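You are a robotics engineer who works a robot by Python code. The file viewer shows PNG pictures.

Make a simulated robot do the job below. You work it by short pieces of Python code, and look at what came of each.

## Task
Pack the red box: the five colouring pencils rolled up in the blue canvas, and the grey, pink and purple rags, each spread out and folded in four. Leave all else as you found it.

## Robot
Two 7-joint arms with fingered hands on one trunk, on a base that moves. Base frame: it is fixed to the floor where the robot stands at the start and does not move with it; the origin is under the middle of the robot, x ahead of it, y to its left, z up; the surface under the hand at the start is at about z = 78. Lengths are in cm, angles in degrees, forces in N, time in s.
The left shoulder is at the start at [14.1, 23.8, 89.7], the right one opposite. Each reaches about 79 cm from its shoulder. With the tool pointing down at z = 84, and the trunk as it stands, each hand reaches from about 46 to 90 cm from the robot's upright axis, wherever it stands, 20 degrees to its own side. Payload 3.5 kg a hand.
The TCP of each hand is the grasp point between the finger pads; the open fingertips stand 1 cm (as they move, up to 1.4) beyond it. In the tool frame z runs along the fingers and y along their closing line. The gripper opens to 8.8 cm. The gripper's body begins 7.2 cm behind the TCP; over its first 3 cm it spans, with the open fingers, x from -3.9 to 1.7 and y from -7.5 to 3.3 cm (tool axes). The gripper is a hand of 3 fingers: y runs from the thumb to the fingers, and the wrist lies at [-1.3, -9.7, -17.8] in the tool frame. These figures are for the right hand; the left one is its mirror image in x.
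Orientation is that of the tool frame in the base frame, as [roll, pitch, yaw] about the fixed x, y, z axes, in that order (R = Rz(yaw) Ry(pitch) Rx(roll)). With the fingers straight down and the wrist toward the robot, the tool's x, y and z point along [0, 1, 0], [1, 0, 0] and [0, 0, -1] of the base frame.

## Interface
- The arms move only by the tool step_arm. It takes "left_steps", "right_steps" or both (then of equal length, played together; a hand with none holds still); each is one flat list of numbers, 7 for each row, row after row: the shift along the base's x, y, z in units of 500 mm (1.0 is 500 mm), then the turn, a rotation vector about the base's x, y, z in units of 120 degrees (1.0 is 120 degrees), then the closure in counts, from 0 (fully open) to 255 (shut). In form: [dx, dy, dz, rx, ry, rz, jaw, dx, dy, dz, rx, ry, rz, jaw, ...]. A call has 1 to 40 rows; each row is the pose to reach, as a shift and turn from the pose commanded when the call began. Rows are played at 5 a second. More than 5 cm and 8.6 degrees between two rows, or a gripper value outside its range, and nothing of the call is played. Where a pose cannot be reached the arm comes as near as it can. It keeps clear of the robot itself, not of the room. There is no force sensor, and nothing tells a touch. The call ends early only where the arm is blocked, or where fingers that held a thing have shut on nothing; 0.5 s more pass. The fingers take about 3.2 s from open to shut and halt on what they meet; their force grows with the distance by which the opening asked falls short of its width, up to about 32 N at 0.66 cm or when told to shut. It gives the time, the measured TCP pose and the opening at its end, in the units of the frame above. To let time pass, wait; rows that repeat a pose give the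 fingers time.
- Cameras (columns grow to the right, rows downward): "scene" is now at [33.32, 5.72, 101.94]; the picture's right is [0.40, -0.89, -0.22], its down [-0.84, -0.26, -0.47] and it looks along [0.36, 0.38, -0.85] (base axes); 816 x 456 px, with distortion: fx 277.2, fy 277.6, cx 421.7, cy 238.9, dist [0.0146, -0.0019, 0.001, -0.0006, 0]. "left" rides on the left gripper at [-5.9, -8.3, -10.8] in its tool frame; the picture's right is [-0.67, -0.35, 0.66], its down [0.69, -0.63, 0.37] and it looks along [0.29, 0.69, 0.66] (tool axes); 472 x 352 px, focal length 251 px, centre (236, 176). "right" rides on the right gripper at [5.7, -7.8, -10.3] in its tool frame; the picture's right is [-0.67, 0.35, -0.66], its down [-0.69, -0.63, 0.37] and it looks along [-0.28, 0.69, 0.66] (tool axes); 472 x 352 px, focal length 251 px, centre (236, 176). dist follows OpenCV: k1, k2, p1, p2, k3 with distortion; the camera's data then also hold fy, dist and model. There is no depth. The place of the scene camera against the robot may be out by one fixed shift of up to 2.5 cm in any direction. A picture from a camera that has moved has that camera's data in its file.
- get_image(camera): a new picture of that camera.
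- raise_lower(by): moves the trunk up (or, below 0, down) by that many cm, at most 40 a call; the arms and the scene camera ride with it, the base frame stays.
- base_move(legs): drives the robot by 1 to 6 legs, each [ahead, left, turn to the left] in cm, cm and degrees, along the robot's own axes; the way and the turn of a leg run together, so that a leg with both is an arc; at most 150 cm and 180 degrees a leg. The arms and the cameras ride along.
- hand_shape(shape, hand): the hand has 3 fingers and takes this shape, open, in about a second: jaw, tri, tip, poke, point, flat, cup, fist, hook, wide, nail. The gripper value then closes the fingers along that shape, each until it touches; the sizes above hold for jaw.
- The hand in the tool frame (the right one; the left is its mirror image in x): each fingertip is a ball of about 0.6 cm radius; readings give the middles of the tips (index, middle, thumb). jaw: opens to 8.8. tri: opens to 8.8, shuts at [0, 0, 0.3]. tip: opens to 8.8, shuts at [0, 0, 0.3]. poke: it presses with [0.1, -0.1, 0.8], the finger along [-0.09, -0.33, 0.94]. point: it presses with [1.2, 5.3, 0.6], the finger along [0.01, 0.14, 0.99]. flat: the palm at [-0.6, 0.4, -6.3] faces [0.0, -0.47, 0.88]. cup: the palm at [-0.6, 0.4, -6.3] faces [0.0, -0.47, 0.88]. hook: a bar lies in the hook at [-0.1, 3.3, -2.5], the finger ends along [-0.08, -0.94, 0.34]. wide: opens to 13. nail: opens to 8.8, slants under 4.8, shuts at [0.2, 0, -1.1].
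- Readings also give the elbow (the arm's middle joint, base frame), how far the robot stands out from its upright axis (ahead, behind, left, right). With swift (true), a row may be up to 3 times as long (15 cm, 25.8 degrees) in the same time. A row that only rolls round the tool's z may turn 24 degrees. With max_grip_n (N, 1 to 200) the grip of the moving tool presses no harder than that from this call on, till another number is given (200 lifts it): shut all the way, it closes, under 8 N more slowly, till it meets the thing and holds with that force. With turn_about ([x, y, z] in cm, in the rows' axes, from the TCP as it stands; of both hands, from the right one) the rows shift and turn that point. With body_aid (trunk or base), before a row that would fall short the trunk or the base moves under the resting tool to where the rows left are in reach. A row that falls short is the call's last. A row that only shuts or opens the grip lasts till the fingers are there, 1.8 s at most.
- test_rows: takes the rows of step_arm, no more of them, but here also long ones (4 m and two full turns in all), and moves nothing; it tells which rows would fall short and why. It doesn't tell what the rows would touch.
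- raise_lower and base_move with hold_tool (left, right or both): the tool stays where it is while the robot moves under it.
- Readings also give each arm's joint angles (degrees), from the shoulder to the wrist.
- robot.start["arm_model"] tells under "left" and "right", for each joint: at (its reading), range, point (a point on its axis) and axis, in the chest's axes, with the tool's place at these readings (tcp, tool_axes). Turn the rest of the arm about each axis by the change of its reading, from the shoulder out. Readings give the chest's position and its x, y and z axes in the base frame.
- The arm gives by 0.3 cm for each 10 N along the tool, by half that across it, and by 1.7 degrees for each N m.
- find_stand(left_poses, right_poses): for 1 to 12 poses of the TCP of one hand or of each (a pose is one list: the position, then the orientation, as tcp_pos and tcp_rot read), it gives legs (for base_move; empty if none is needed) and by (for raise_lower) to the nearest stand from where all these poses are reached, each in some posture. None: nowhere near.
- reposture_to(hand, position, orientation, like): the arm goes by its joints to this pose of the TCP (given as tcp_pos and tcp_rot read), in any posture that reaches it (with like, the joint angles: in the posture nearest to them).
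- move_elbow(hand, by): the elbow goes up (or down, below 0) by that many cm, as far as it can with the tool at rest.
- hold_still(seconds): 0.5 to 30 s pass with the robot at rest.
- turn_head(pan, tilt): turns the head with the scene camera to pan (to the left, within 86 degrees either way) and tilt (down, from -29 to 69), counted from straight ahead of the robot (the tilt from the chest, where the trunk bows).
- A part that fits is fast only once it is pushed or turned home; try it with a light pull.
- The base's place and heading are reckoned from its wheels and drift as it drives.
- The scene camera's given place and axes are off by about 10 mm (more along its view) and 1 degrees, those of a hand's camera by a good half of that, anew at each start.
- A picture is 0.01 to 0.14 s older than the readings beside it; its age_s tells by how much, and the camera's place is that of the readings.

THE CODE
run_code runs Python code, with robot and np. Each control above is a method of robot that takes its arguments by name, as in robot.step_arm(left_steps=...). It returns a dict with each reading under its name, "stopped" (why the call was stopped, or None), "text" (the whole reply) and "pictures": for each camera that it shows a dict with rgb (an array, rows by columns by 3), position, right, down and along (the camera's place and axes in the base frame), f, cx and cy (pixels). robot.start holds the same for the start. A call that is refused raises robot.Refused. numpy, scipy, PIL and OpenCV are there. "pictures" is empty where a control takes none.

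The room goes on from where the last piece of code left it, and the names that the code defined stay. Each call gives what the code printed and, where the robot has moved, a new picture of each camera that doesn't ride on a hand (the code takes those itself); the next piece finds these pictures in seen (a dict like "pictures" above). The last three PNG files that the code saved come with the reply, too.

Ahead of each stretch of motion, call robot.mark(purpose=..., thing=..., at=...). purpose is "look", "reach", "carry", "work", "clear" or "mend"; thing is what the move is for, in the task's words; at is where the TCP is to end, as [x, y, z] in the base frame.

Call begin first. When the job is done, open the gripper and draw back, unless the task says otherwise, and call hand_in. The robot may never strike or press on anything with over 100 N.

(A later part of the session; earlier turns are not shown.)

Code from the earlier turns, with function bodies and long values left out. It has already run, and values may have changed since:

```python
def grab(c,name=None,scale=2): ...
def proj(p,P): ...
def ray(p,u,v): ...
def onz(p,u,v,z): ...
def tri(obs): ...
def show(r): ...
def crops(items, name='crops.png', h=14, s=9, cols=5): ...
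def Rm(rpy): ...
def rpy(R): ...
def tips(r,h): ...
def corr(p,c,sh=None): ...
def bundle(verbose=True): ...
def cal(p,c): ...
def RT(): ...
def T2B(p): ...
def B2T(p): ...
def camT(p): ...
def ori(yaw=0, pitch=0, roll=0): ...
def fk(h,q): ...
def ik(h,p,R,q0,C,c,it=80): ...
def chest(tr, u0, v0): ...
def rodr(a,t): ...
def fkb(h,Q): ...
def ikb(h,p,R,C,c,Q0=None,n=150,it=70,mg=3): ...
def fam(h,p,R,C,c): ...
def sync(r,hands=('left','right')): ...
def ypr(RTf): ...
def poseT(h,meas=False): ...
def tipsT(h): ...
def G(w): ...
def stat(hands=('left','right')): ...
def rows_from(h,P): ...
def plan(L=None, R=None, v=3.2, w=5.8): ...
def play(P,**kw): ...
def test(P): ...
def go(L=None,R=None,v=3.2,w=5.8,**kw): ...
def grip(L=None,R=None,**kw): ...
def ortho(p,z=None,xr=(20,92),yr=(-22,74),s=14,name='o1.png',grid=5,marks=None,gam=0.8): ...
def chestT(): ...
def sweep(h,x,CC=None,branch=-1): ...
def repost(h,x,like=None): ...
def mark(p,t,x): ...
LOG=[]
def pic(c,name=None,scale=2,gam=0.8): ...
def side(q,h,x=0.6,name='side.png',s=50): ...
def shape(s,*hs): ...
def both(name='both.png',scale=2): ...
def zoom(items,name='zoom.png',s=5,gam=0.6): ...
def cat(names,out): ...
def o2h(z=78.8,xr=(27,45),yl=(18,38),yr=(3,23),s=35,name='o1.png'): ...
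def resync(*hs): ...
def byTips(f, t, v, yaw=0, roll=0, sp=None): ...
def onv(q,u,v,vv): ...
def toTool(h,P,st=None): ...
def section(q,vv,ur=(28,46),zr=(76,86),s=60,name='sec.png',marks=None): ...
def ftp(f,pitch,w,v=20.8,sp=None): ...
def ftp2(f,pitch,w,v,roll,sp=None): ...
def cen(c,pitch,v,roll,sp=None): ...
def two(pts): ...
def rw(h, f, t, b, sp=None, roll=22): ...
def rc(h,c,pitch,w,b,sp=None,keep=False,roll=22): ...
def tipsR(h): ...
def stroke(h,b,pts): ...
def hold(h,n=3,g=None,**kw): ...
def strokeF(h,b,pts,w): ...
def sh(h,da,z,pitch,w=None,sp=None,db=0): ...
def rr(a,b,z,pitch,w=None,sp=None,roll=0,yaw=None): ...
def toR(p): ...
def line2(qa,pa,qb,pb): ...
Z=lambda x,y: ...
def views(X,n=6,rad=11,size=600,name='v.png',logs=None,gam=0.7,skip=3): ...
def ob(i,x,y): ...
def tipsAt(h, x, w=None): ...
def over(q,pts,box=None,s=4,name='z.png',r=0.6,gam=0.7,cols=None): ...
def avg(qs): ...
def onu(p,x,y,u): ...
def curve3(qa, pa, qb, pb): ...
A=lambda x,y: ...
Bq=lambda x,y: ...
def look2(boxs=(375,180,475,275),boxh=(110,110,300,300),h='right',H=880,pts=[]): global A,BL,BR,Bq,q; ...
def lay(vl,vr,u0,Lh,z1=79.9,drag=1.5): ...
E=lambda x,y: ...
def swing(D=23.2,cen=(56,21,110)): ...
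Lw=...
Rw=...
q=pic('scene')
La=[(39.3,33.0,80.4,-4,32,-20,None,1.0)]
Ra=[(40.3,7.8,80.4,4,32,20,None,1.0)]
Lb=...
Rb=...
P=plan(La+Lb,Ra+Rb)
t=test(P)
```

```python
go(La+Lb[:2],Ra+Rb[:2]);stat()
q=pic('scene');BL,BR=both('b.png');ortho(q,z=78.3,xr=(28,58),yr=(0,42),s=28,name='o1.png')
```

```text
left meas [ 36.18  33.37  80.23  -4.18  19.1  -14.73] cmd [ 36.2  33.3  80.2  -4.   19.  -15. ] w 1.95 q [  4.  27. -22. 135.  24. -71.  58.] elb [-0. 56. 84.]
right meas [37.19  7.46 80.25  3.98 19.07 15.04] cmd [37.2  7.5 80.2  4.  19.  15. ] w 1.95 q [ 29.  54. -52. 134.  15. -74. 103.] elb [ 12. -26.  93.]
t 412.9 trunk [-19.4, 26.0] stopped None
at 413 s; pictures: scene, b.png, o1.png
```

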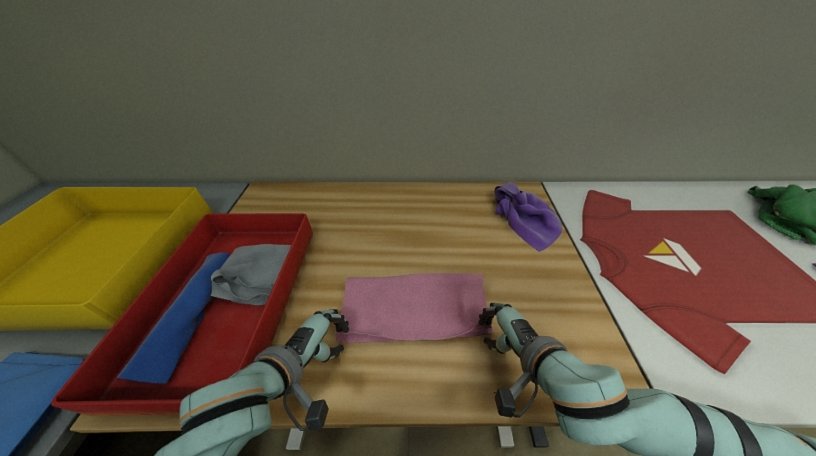

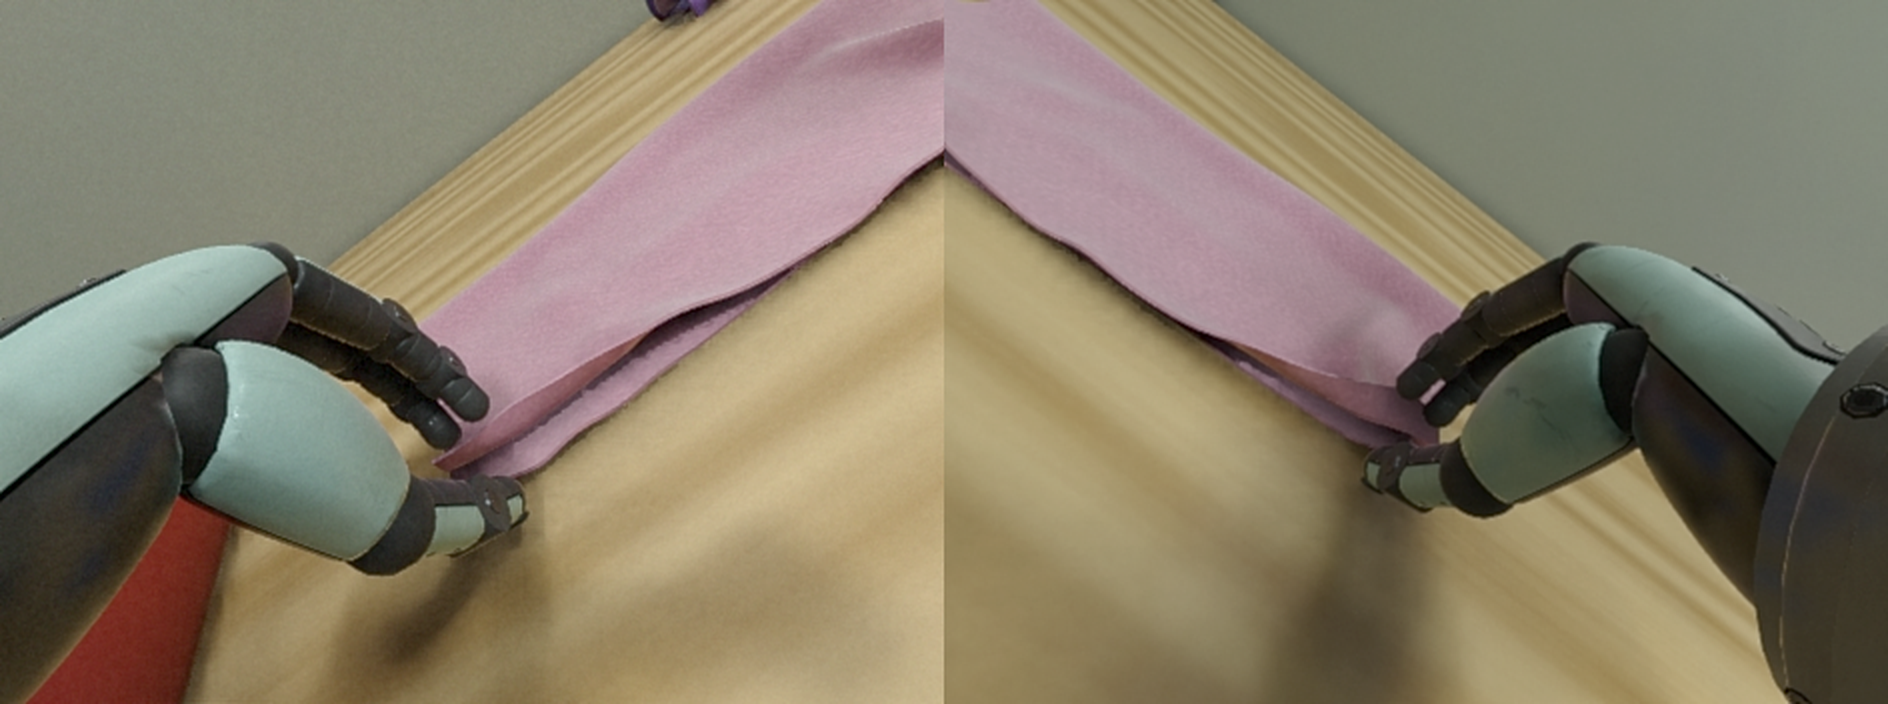

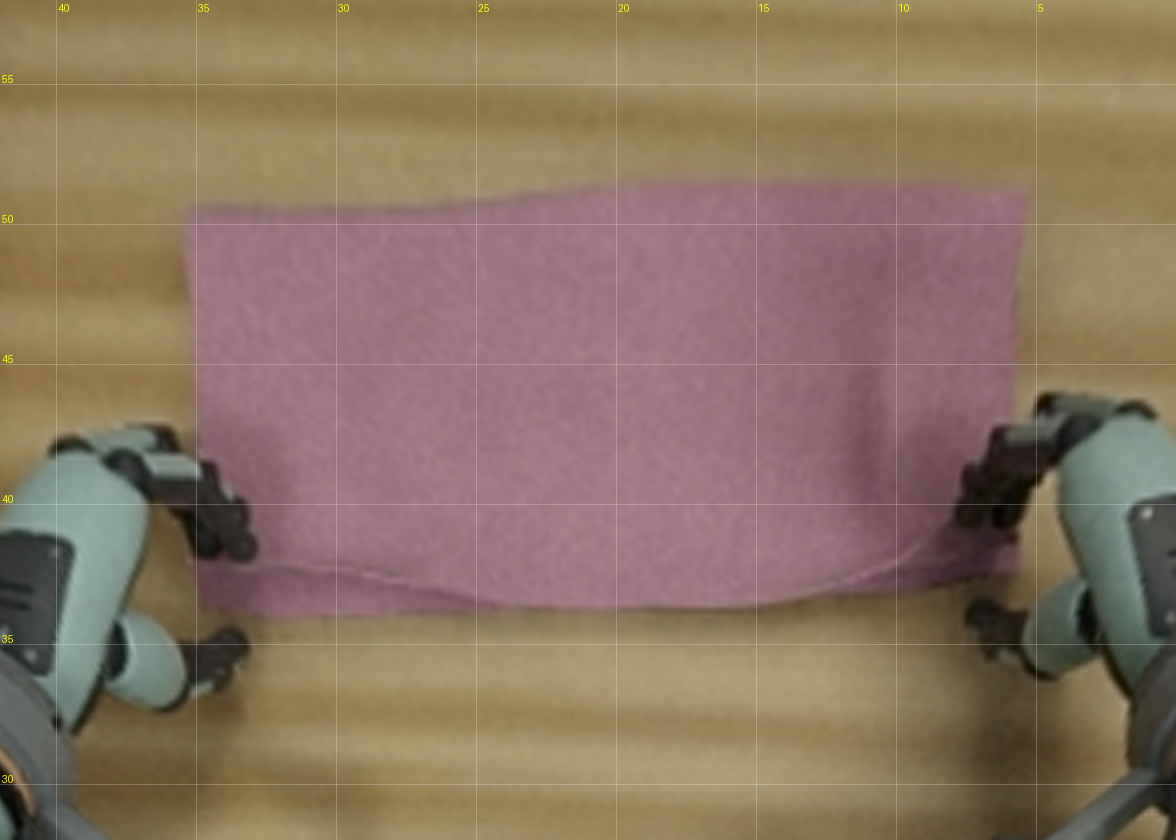

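```python
Lc=[(34.7,33.6,80.1,-4,17,-15,2.0,1.2),(34.2,34.5,82,-6,16,-14,2.3,1.8)]
Rc=[(35.5,7.3,80.1,4,17,15,2.0,1.2),(35.0,6.5,82,6,16,14,2.3,1.8)]
Ld=[(41,29,88,-35,10,-8,2.8),(47.5,14,87,-75,2,-2,2.8),(48.3,7.3,82.5,-90,-1.3,0,2.8)]
Rd=[(36.5,5.5,86,35,10,8,2.8),(38.5,6,86,75,4,2,2.8),(39.2,7.0,82.5,90,2.9,0,2.8)]
P=plan(Lc+Ld+[(48.3,7.1,78.62,-90,-1.3,0,2.8)],Rc+Rd+[(39.2,7.1,78.5,90,2.9,0,2.8)]);t=test(P);print(t[:700])
```

```text
every row is in reach
left fingertips at the last pose, as now bent (base frame): [[45.6, 15.5, 78.3], [46.9, 15.7, 78.3], [45.4, 18.8, 78.4]]
right fingertips at the last pose, as now bent (base frame): [[36.0, 16.6, 78.4], [37.4, 16.9, 78.4], [37.2, 13.5, 78.2]]
at 413 s; pictures: scene
```

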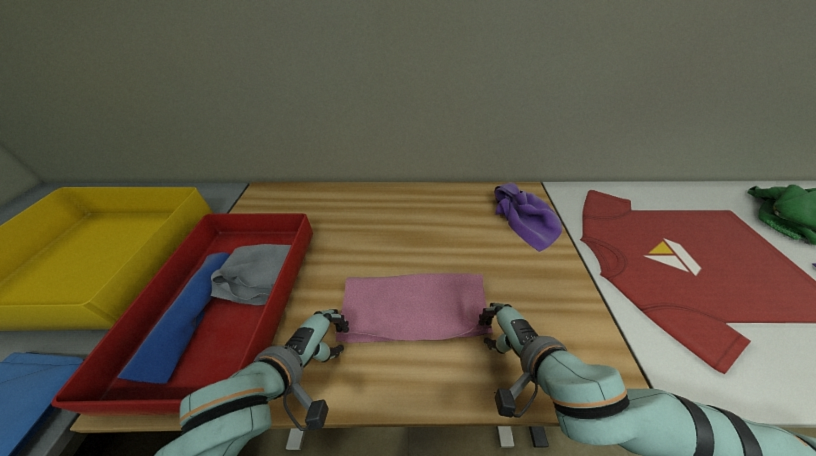

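```python
mark('reach','pink rag',(39.2,7.1,78.5));go(Lc+Ld,Rc+Rd);stat()
q=pic('scene');BL,BR=both('b.png');ortho(q,z=78.3,xr=(28,58),yr=(0,42),s=28,name='o2.png');o2h(z=78.5,xr=(33,55),yl=(0,18),yr=(0,18),s=40)
```

```text
left meas [ 48.33   7.37  82.47 -90.1   -1.3   -0.1 ] cmd [ 48.3   7.3  82.5 -90.   -1.3   0. ] w 2.73 q [ 73.   4. -38.  54.  91. -86. -19.] elb [29. 37. 98.]
right meas [39.17  6.89 82.57 89.69  3.    0.1 ] cmd [39.2  7.  82.5 90.   2.9  0. ] w 2.69 q [ 65.  64. -66. 108. 118. -56. -30.] elb [ 23. -26. 106.]
t 417.7 trunk [-19.4, 26.0] stopped None
at 418 s; pictures: scene, b.png, o2.png, o1.png
```

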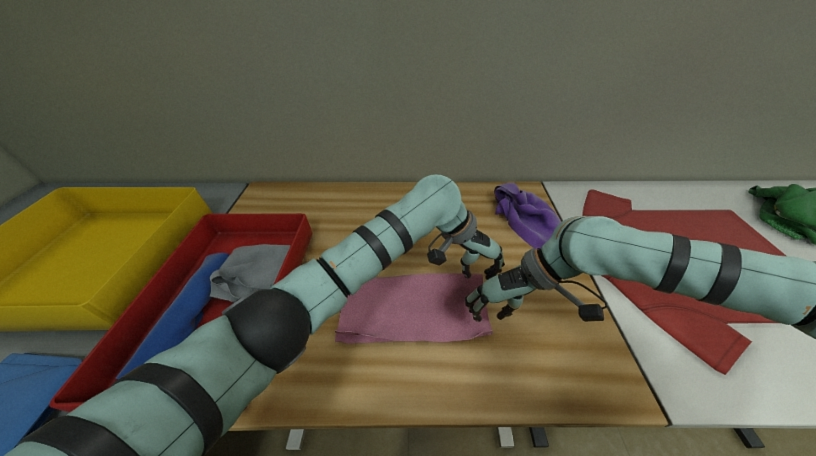

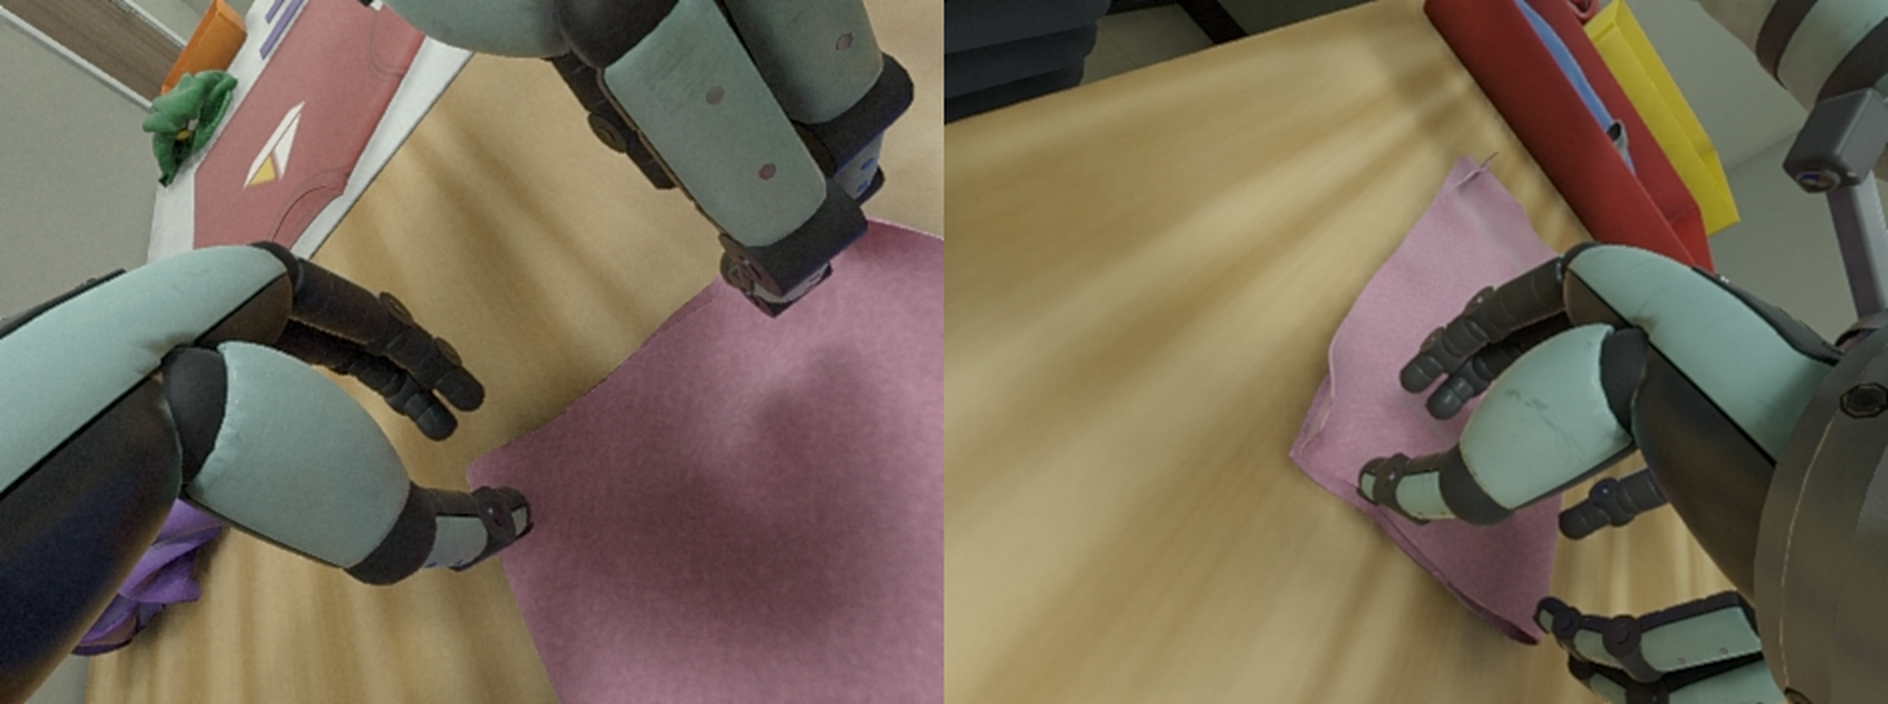

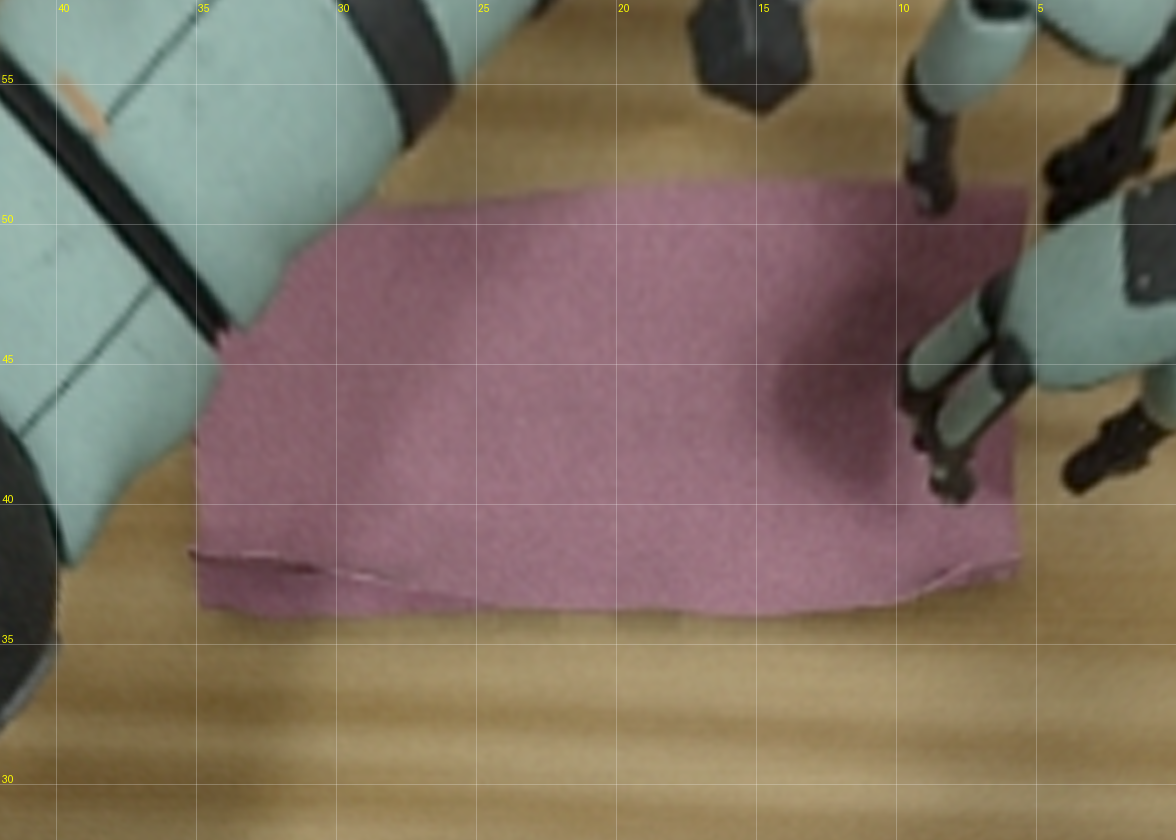

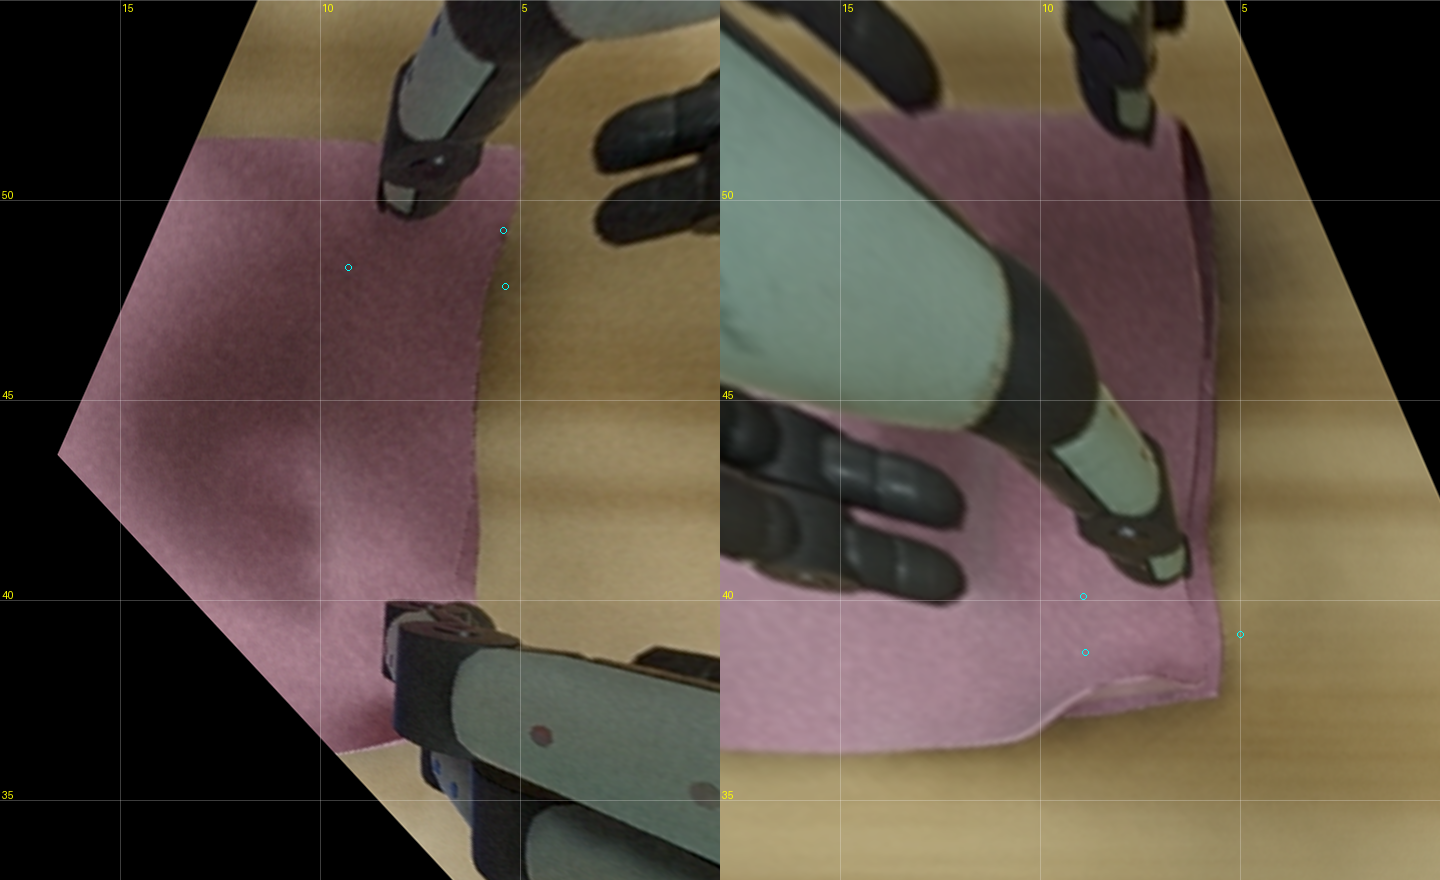

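```python
go([(48.5,7.0,80,-90,-1.3,0,2.8),(48.5,7.0,78.62,-90,-1.3,0,2.8,1.0),(48.5,7.6,78.62,-90,-1.6,0,1.5,0.5)],
   [(39.3,6.95,80,90,2.9,0,2.8),(39.3,6.95,78.5,90,2.9,0,2.8,1.0),(39.3,7.55,78.5,90,4.0,0,1.5,0.5)])
stat();print(tipsT('left'),tipsT('right'))
BL,BR=both('b.png');zoom([(BL,(170,150,320,300)),(BR,(150,150,300,300))],'z.png',s=5)
```

```text
left meas [ 48.46   7.54  78.87 -90.1   -1.1   -0.1 ] cmd [ 48.5    7.6   78.62 -90.    -1.6    0.  ] w 1.72 q [ 71.   2. -38.  48.  89. -81. -26.] elb [28. 36. 98.]
right meas [39.37  7.48 78.8  90.11  4.2  -0.1 ] cmd [39.3   7.55 78.5  90.    4.    0.  ] w 1.64 q [ 61.  60. -66. 103. 116. -53. -35.] elb [ 23. -25. 103.]
t 419.2 trunk [-19.4, 26.0] stopped None
[[48.08  6.56 78.7 ]
 [49.3   6.32 78.6 ]
 [48.4   7.85 79.03]] [[39.02  8.28 78.83]
 [40.32  8.57 78.8 ]
 [39.2   7.37 79.09]]
at 419 s; pictures: scene, b.png, z.png
```

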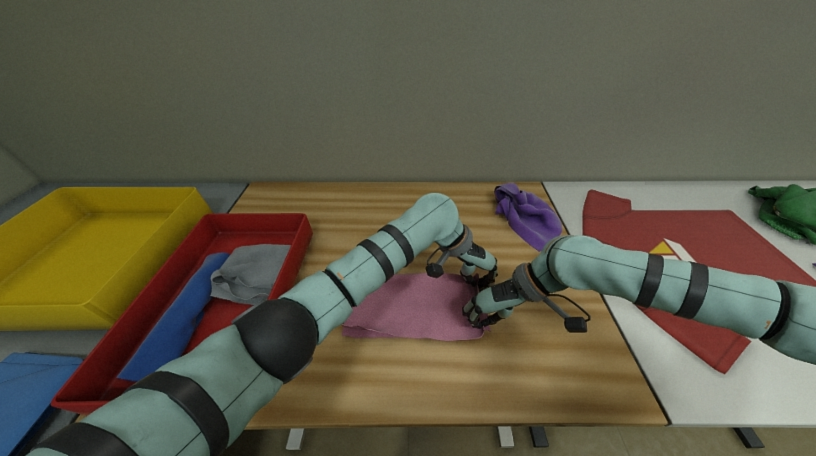

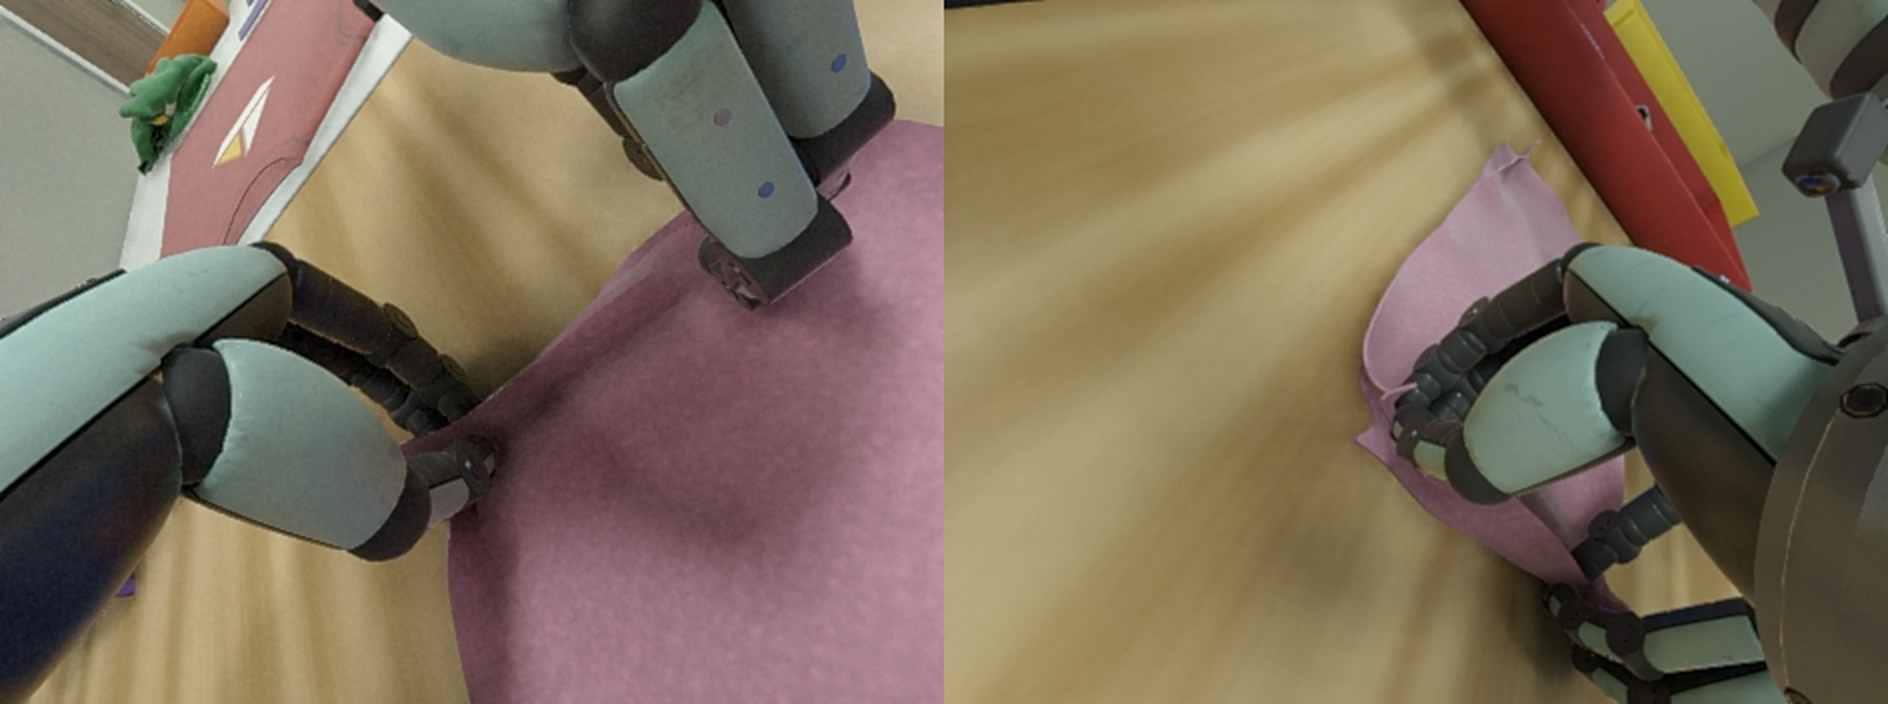

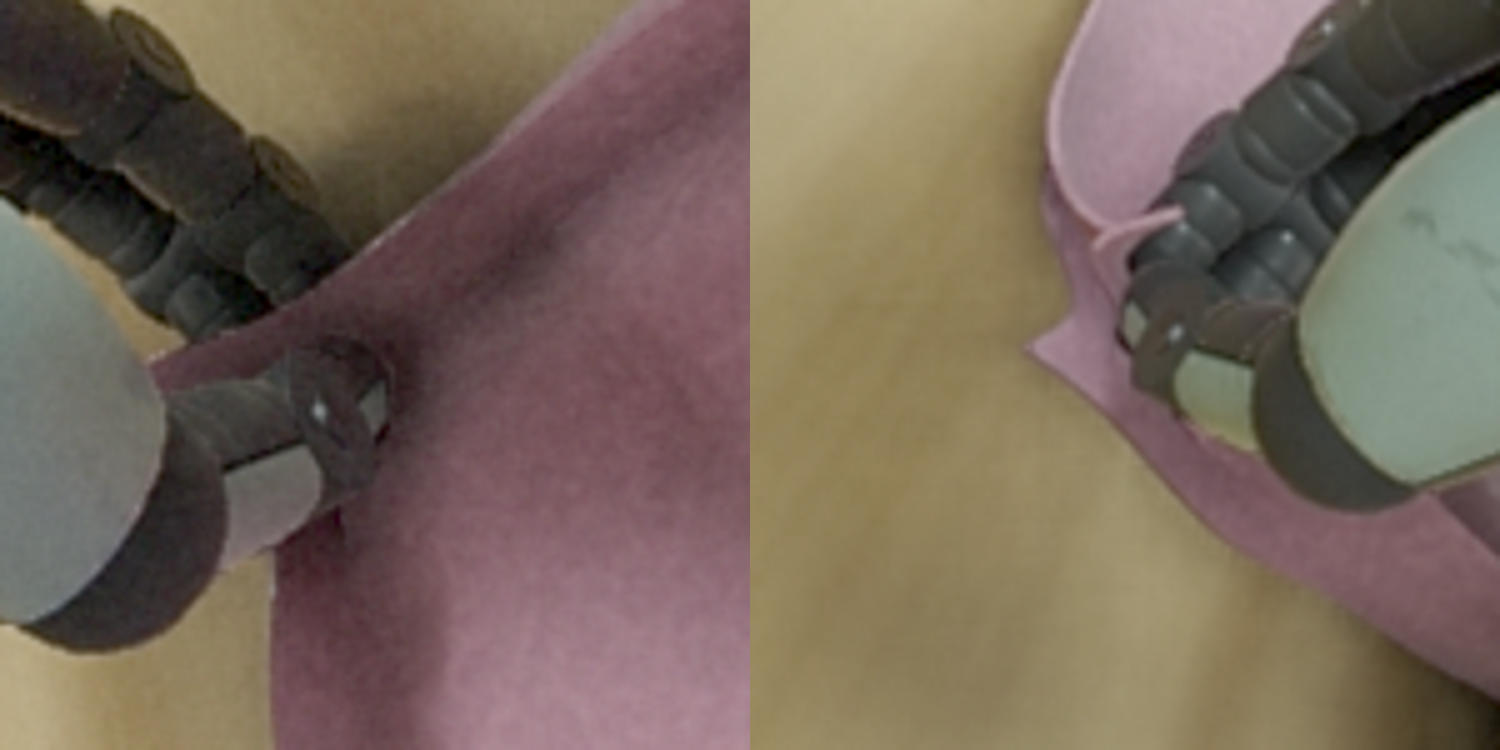

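```python
o2h(z=78.3,xr=(33,55),yl=(0,18),yr=(0,18),s=40)
zoom([(BR,(190,170,370,330))],'z.png',s=7)
q=pic('scene');zoom([(q,(440,250,520,350))],'z2.png',s=10)
for i,l in enumerate(LOG):
    if l['cam']=='right' and l['position'][2]<91 and l['along'][1]>0.5: print(i,np.round(l['position'],1),np.round(l['along'],2))
```

```text
206 [30.  -2.  90.5] [ 0.29  0.71 -0.64]
215 [31.1 -3.4 89.8] [ 0.29  0.74 -0.6 ]
294 [33.2 -3.  89.8] [ 0.29  0.74 -0.61]
at 419 s; pictures: o1.png, z.png, z2.png
```

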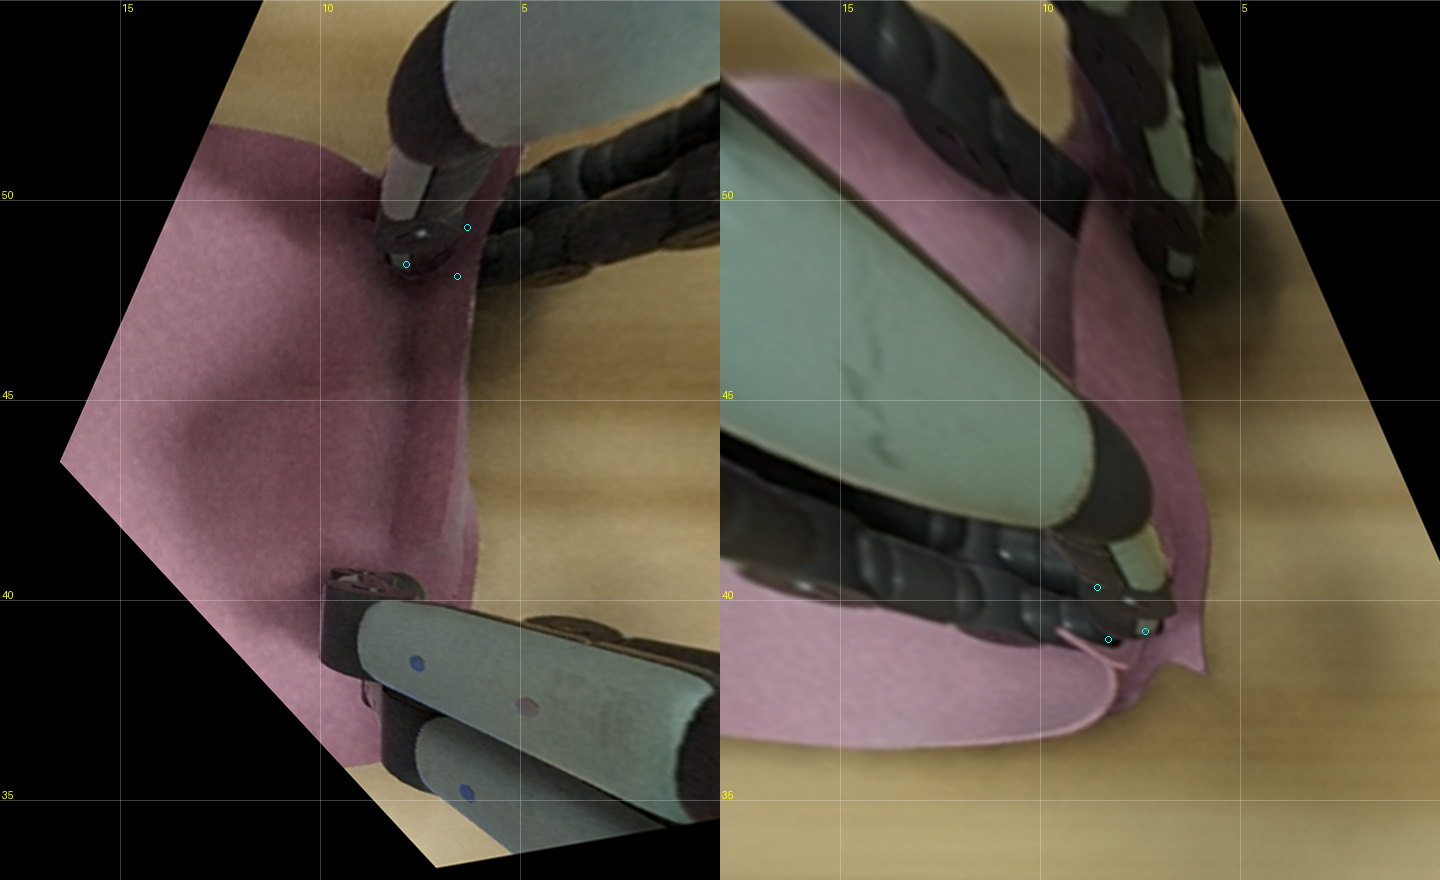

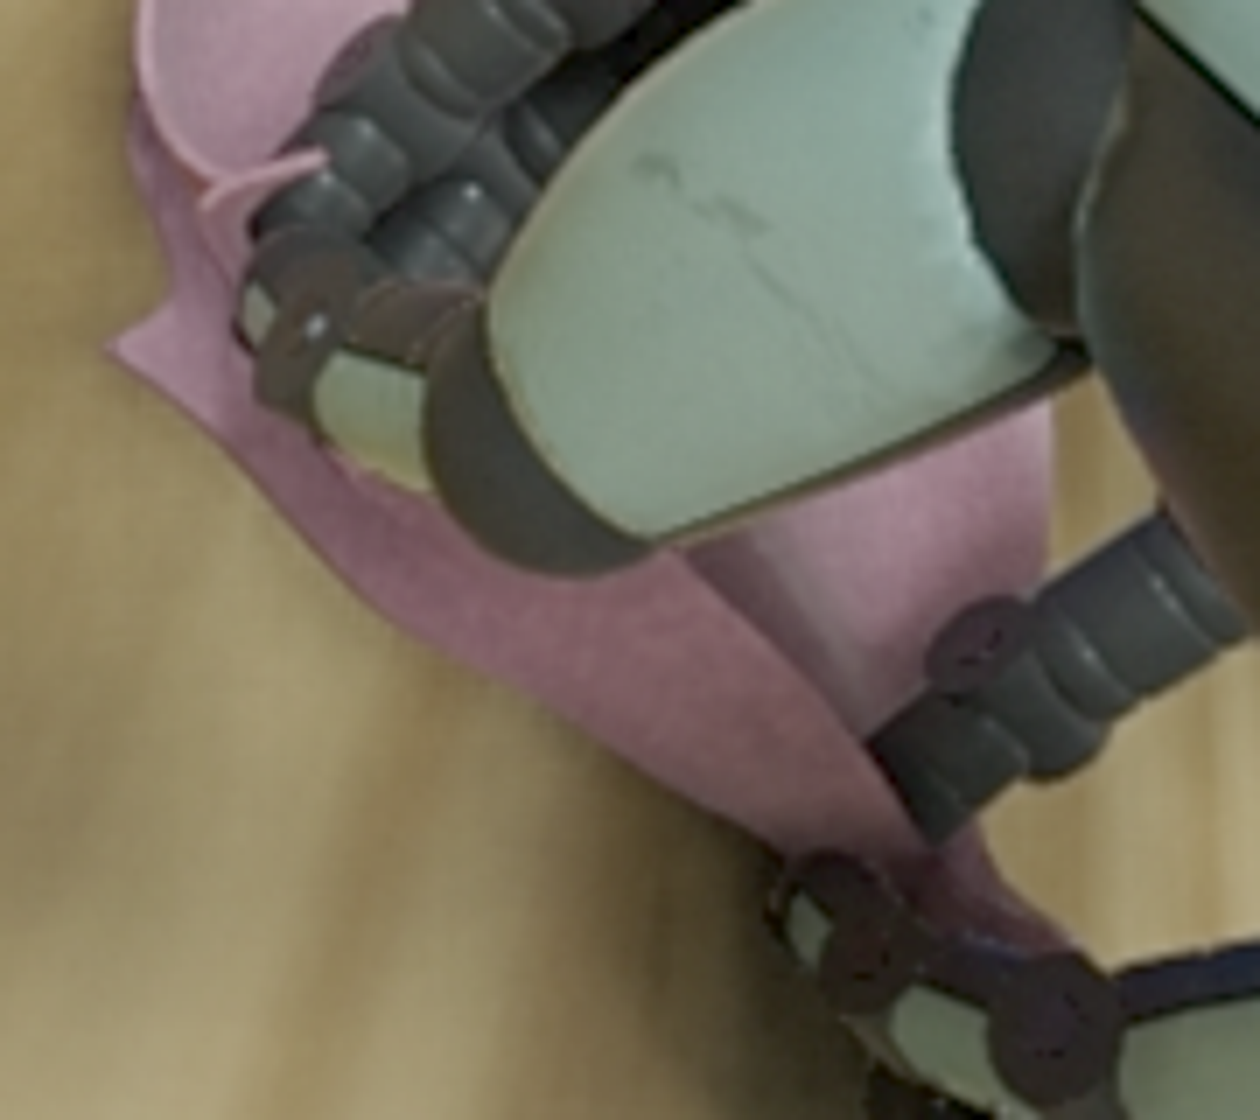

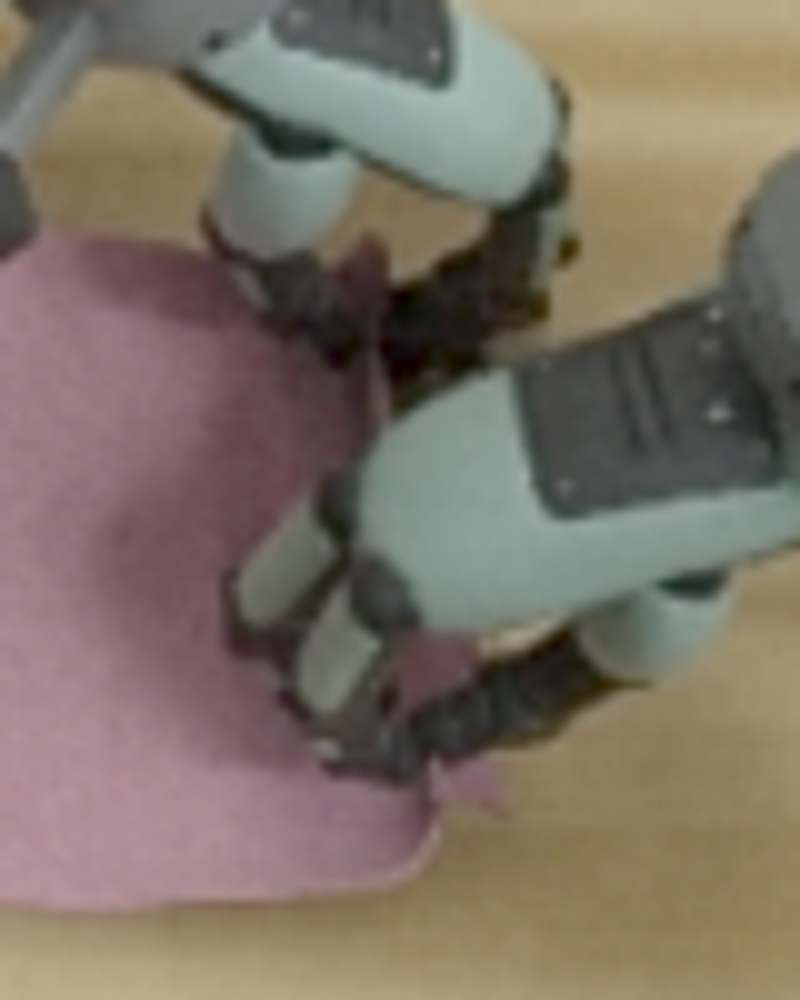

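```python
grip(L=0,max_grip_n=20)
mark('mend','pink rag',(39.6,6.6,79.6))
go([(48.5,7.6,79.3,-90,-1.6,0,None),(48.5,7.6,81.0,-90,-1.6,0,None,1.0)],[(39.3,7.4,79.7,90,4,0,2.0,1.0),(39.7,6.6,79.7,90,4,0,3.2,1.0)])
stat();print(tipsT('left'),tipsT('right'))
BL,BR=both('b.png');zoom([(BR,(190,170,370,330))],'z.png',s=7)
q=pic('scene');zoom([(q,(440,250,520,350))],'z2.png',s=10)
```

```text
left meas [ 48.55   7.58  80.95 -90.1   -1.6   -0.1 ] cmd [ 48.5   7.6  81.  -90.   -1.6   0. ] w 0.9 q [ 72.   3. -38.  52.  90. -85. -22.] elb [28. 36. 98.]
right meas [39.73  6.58 79.72 90.21  4.1  -0.1 ] cmd [39.7  6.6 79.7 90.   4.  -0. ] w 3.24 q [ 62.  62. -67. 104. 119. -54. -36.] elb [ 23. -25. 104.]
t 421.9 trunk [-19.4, 26.0] stopped None
[[48.09  6.6  80.65]
 [49.47  6.62 80.63]
 [48.44  7.88 80.97]] [[39.16  8.7  79.54]
 [40.63  8.74 79.62]
 [39.88  4.44 79.42]]
at 422 s; pictures: scene, b.png, z.png, z2.png
```

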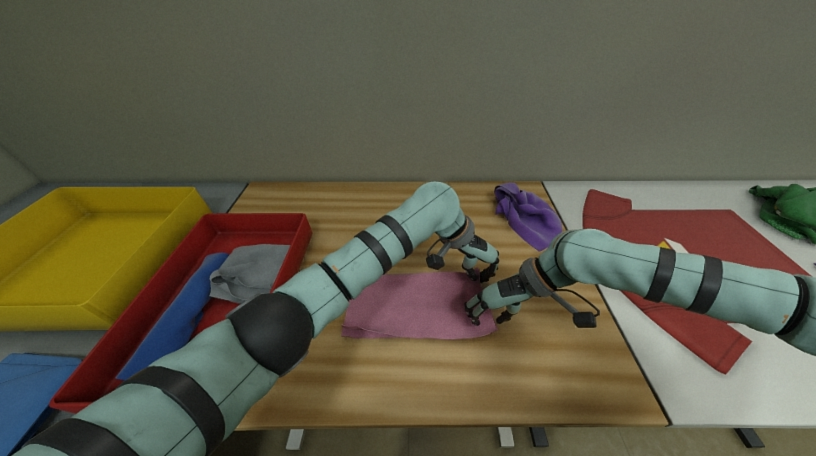

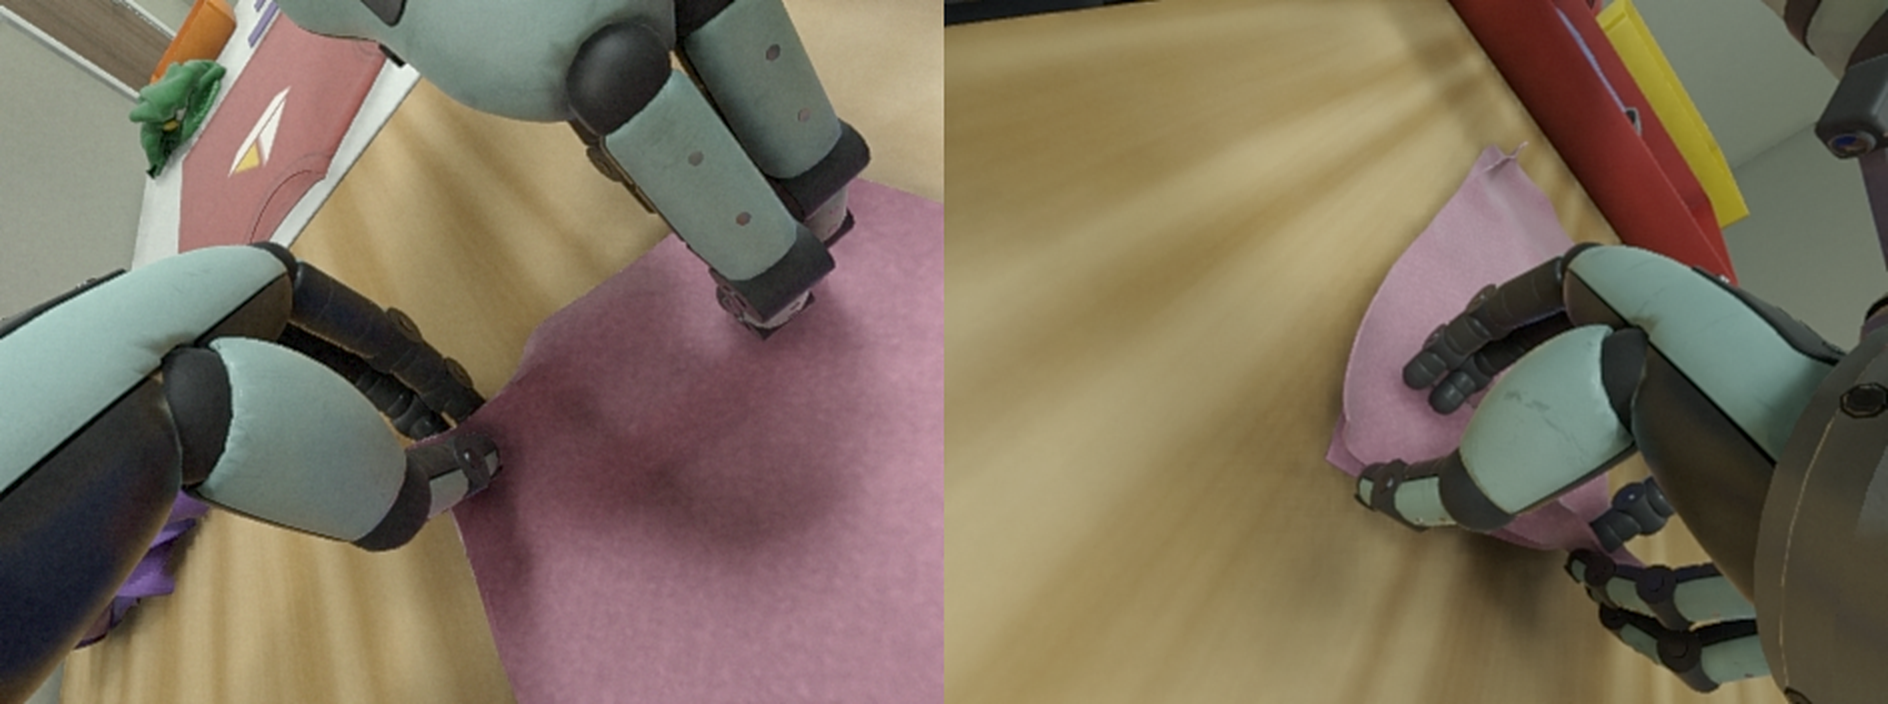

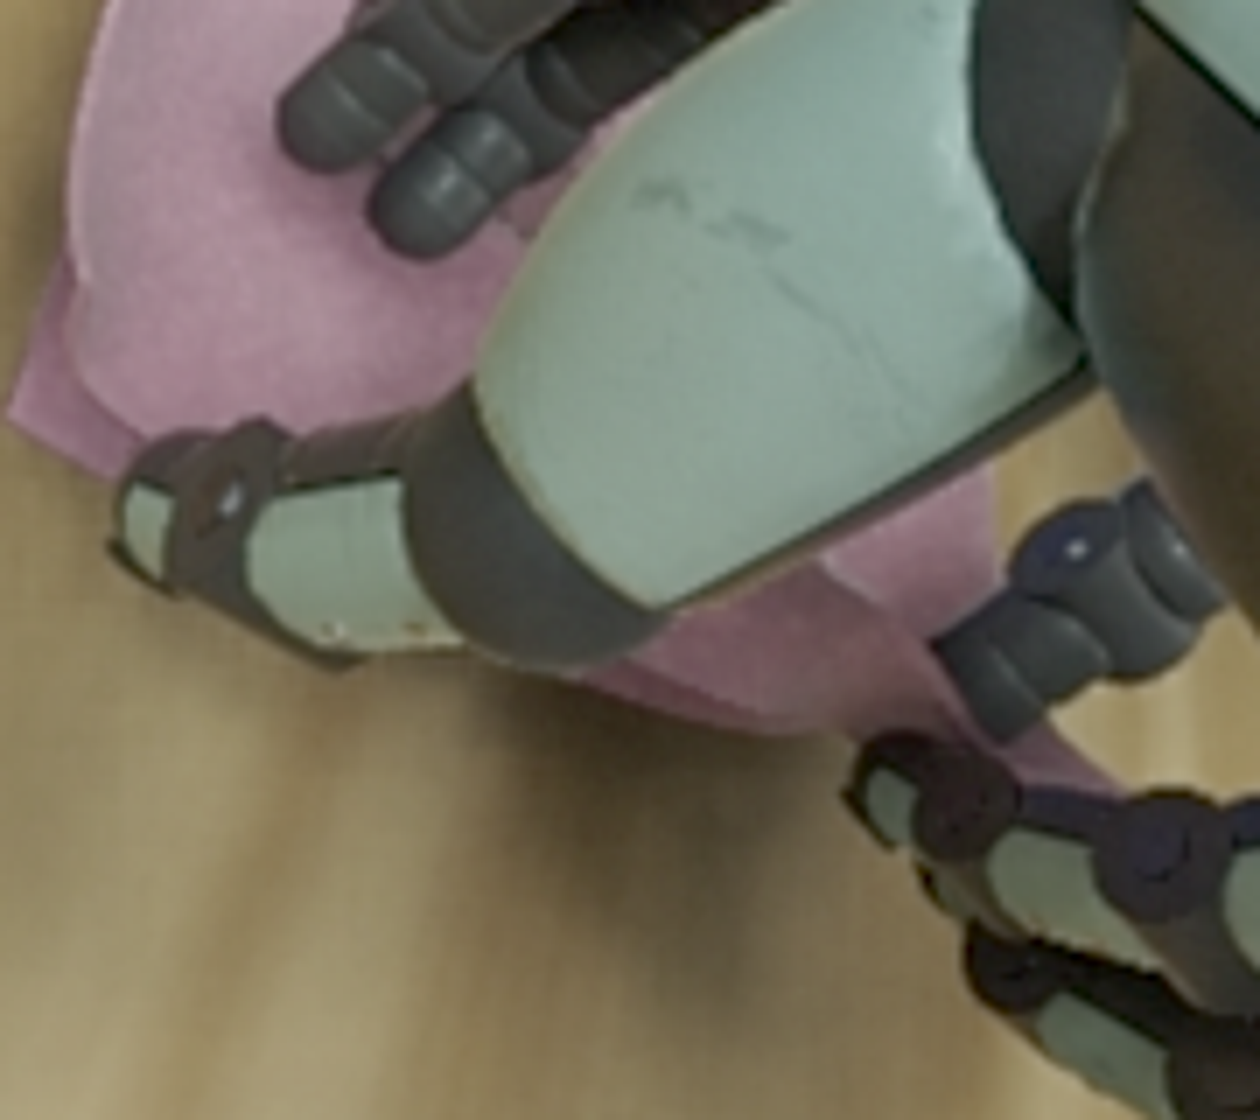

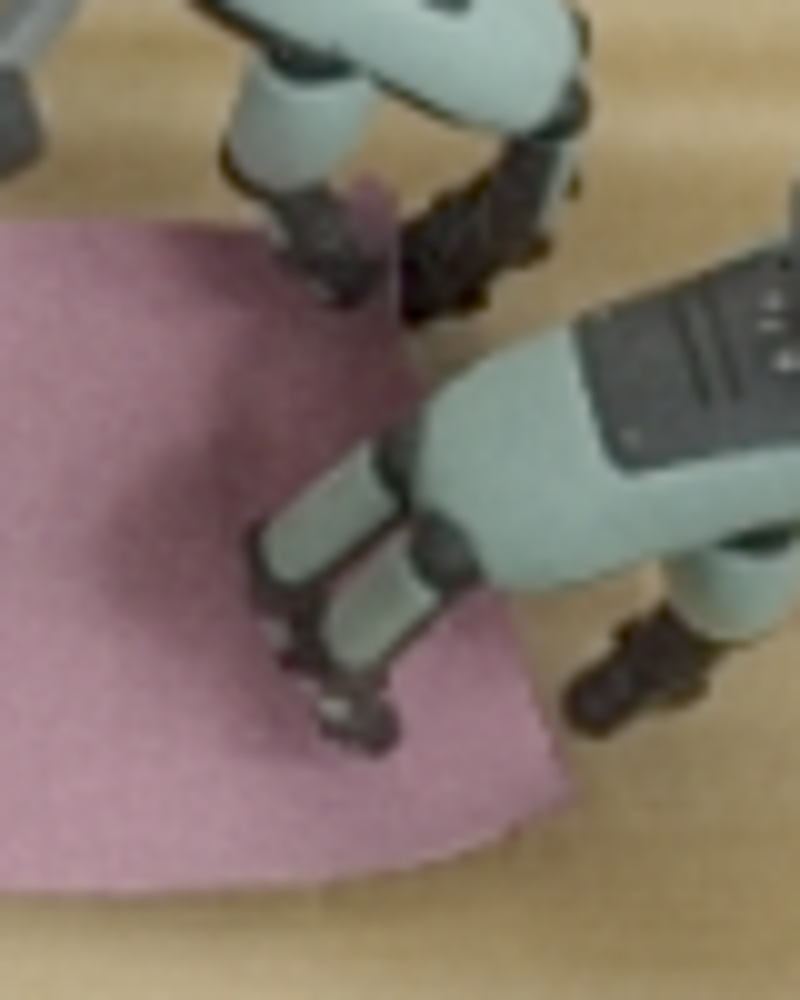

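```python
Z=lambda x,y:(190+x/7,170+y/7)
print(tri([(BR,*Z(10,412)),(q,498,329.5)]))
for p in [(10,412),(110,478),(580,680),(700,722),(800,735)]:
    print(p,np.round(onz(BR,*Z(*p),78.3),1),np.round(onz(BR,*Z(*p),79.3),1),np.round(onz(BR,*Z(*p),80.3),1))
o2h(z=78.3,xr=(33,55),yl=(0,18),yr=(0,18),s=40)
```

```text
(array([38.35,  4.44, 78.31]), [0.04482155283460807, 0.04482155283459315])
(10, 412) [38.4  4.5 78.3] [38.   3.8 79.3] [37.6  3.1 80.3]
(110, 478) [39.5  4.6 78.3] [39.1  4.  79.3] [38.6  3.3 80.3]
(580, 680) [45.7  6.7 78.3] [44.7  5.9 79.3] [43.7  5.  80.3]
(700, 722) [47.6  7.5 78.3] [46.5  6.6 79.3] [45.4  5.6 80.3]
(800, 735) [49.4  8.5 78.3] [48.1  7.5 79.3] [46.9  6.5 80.3]
at 422 s; pictures: o1.png
```

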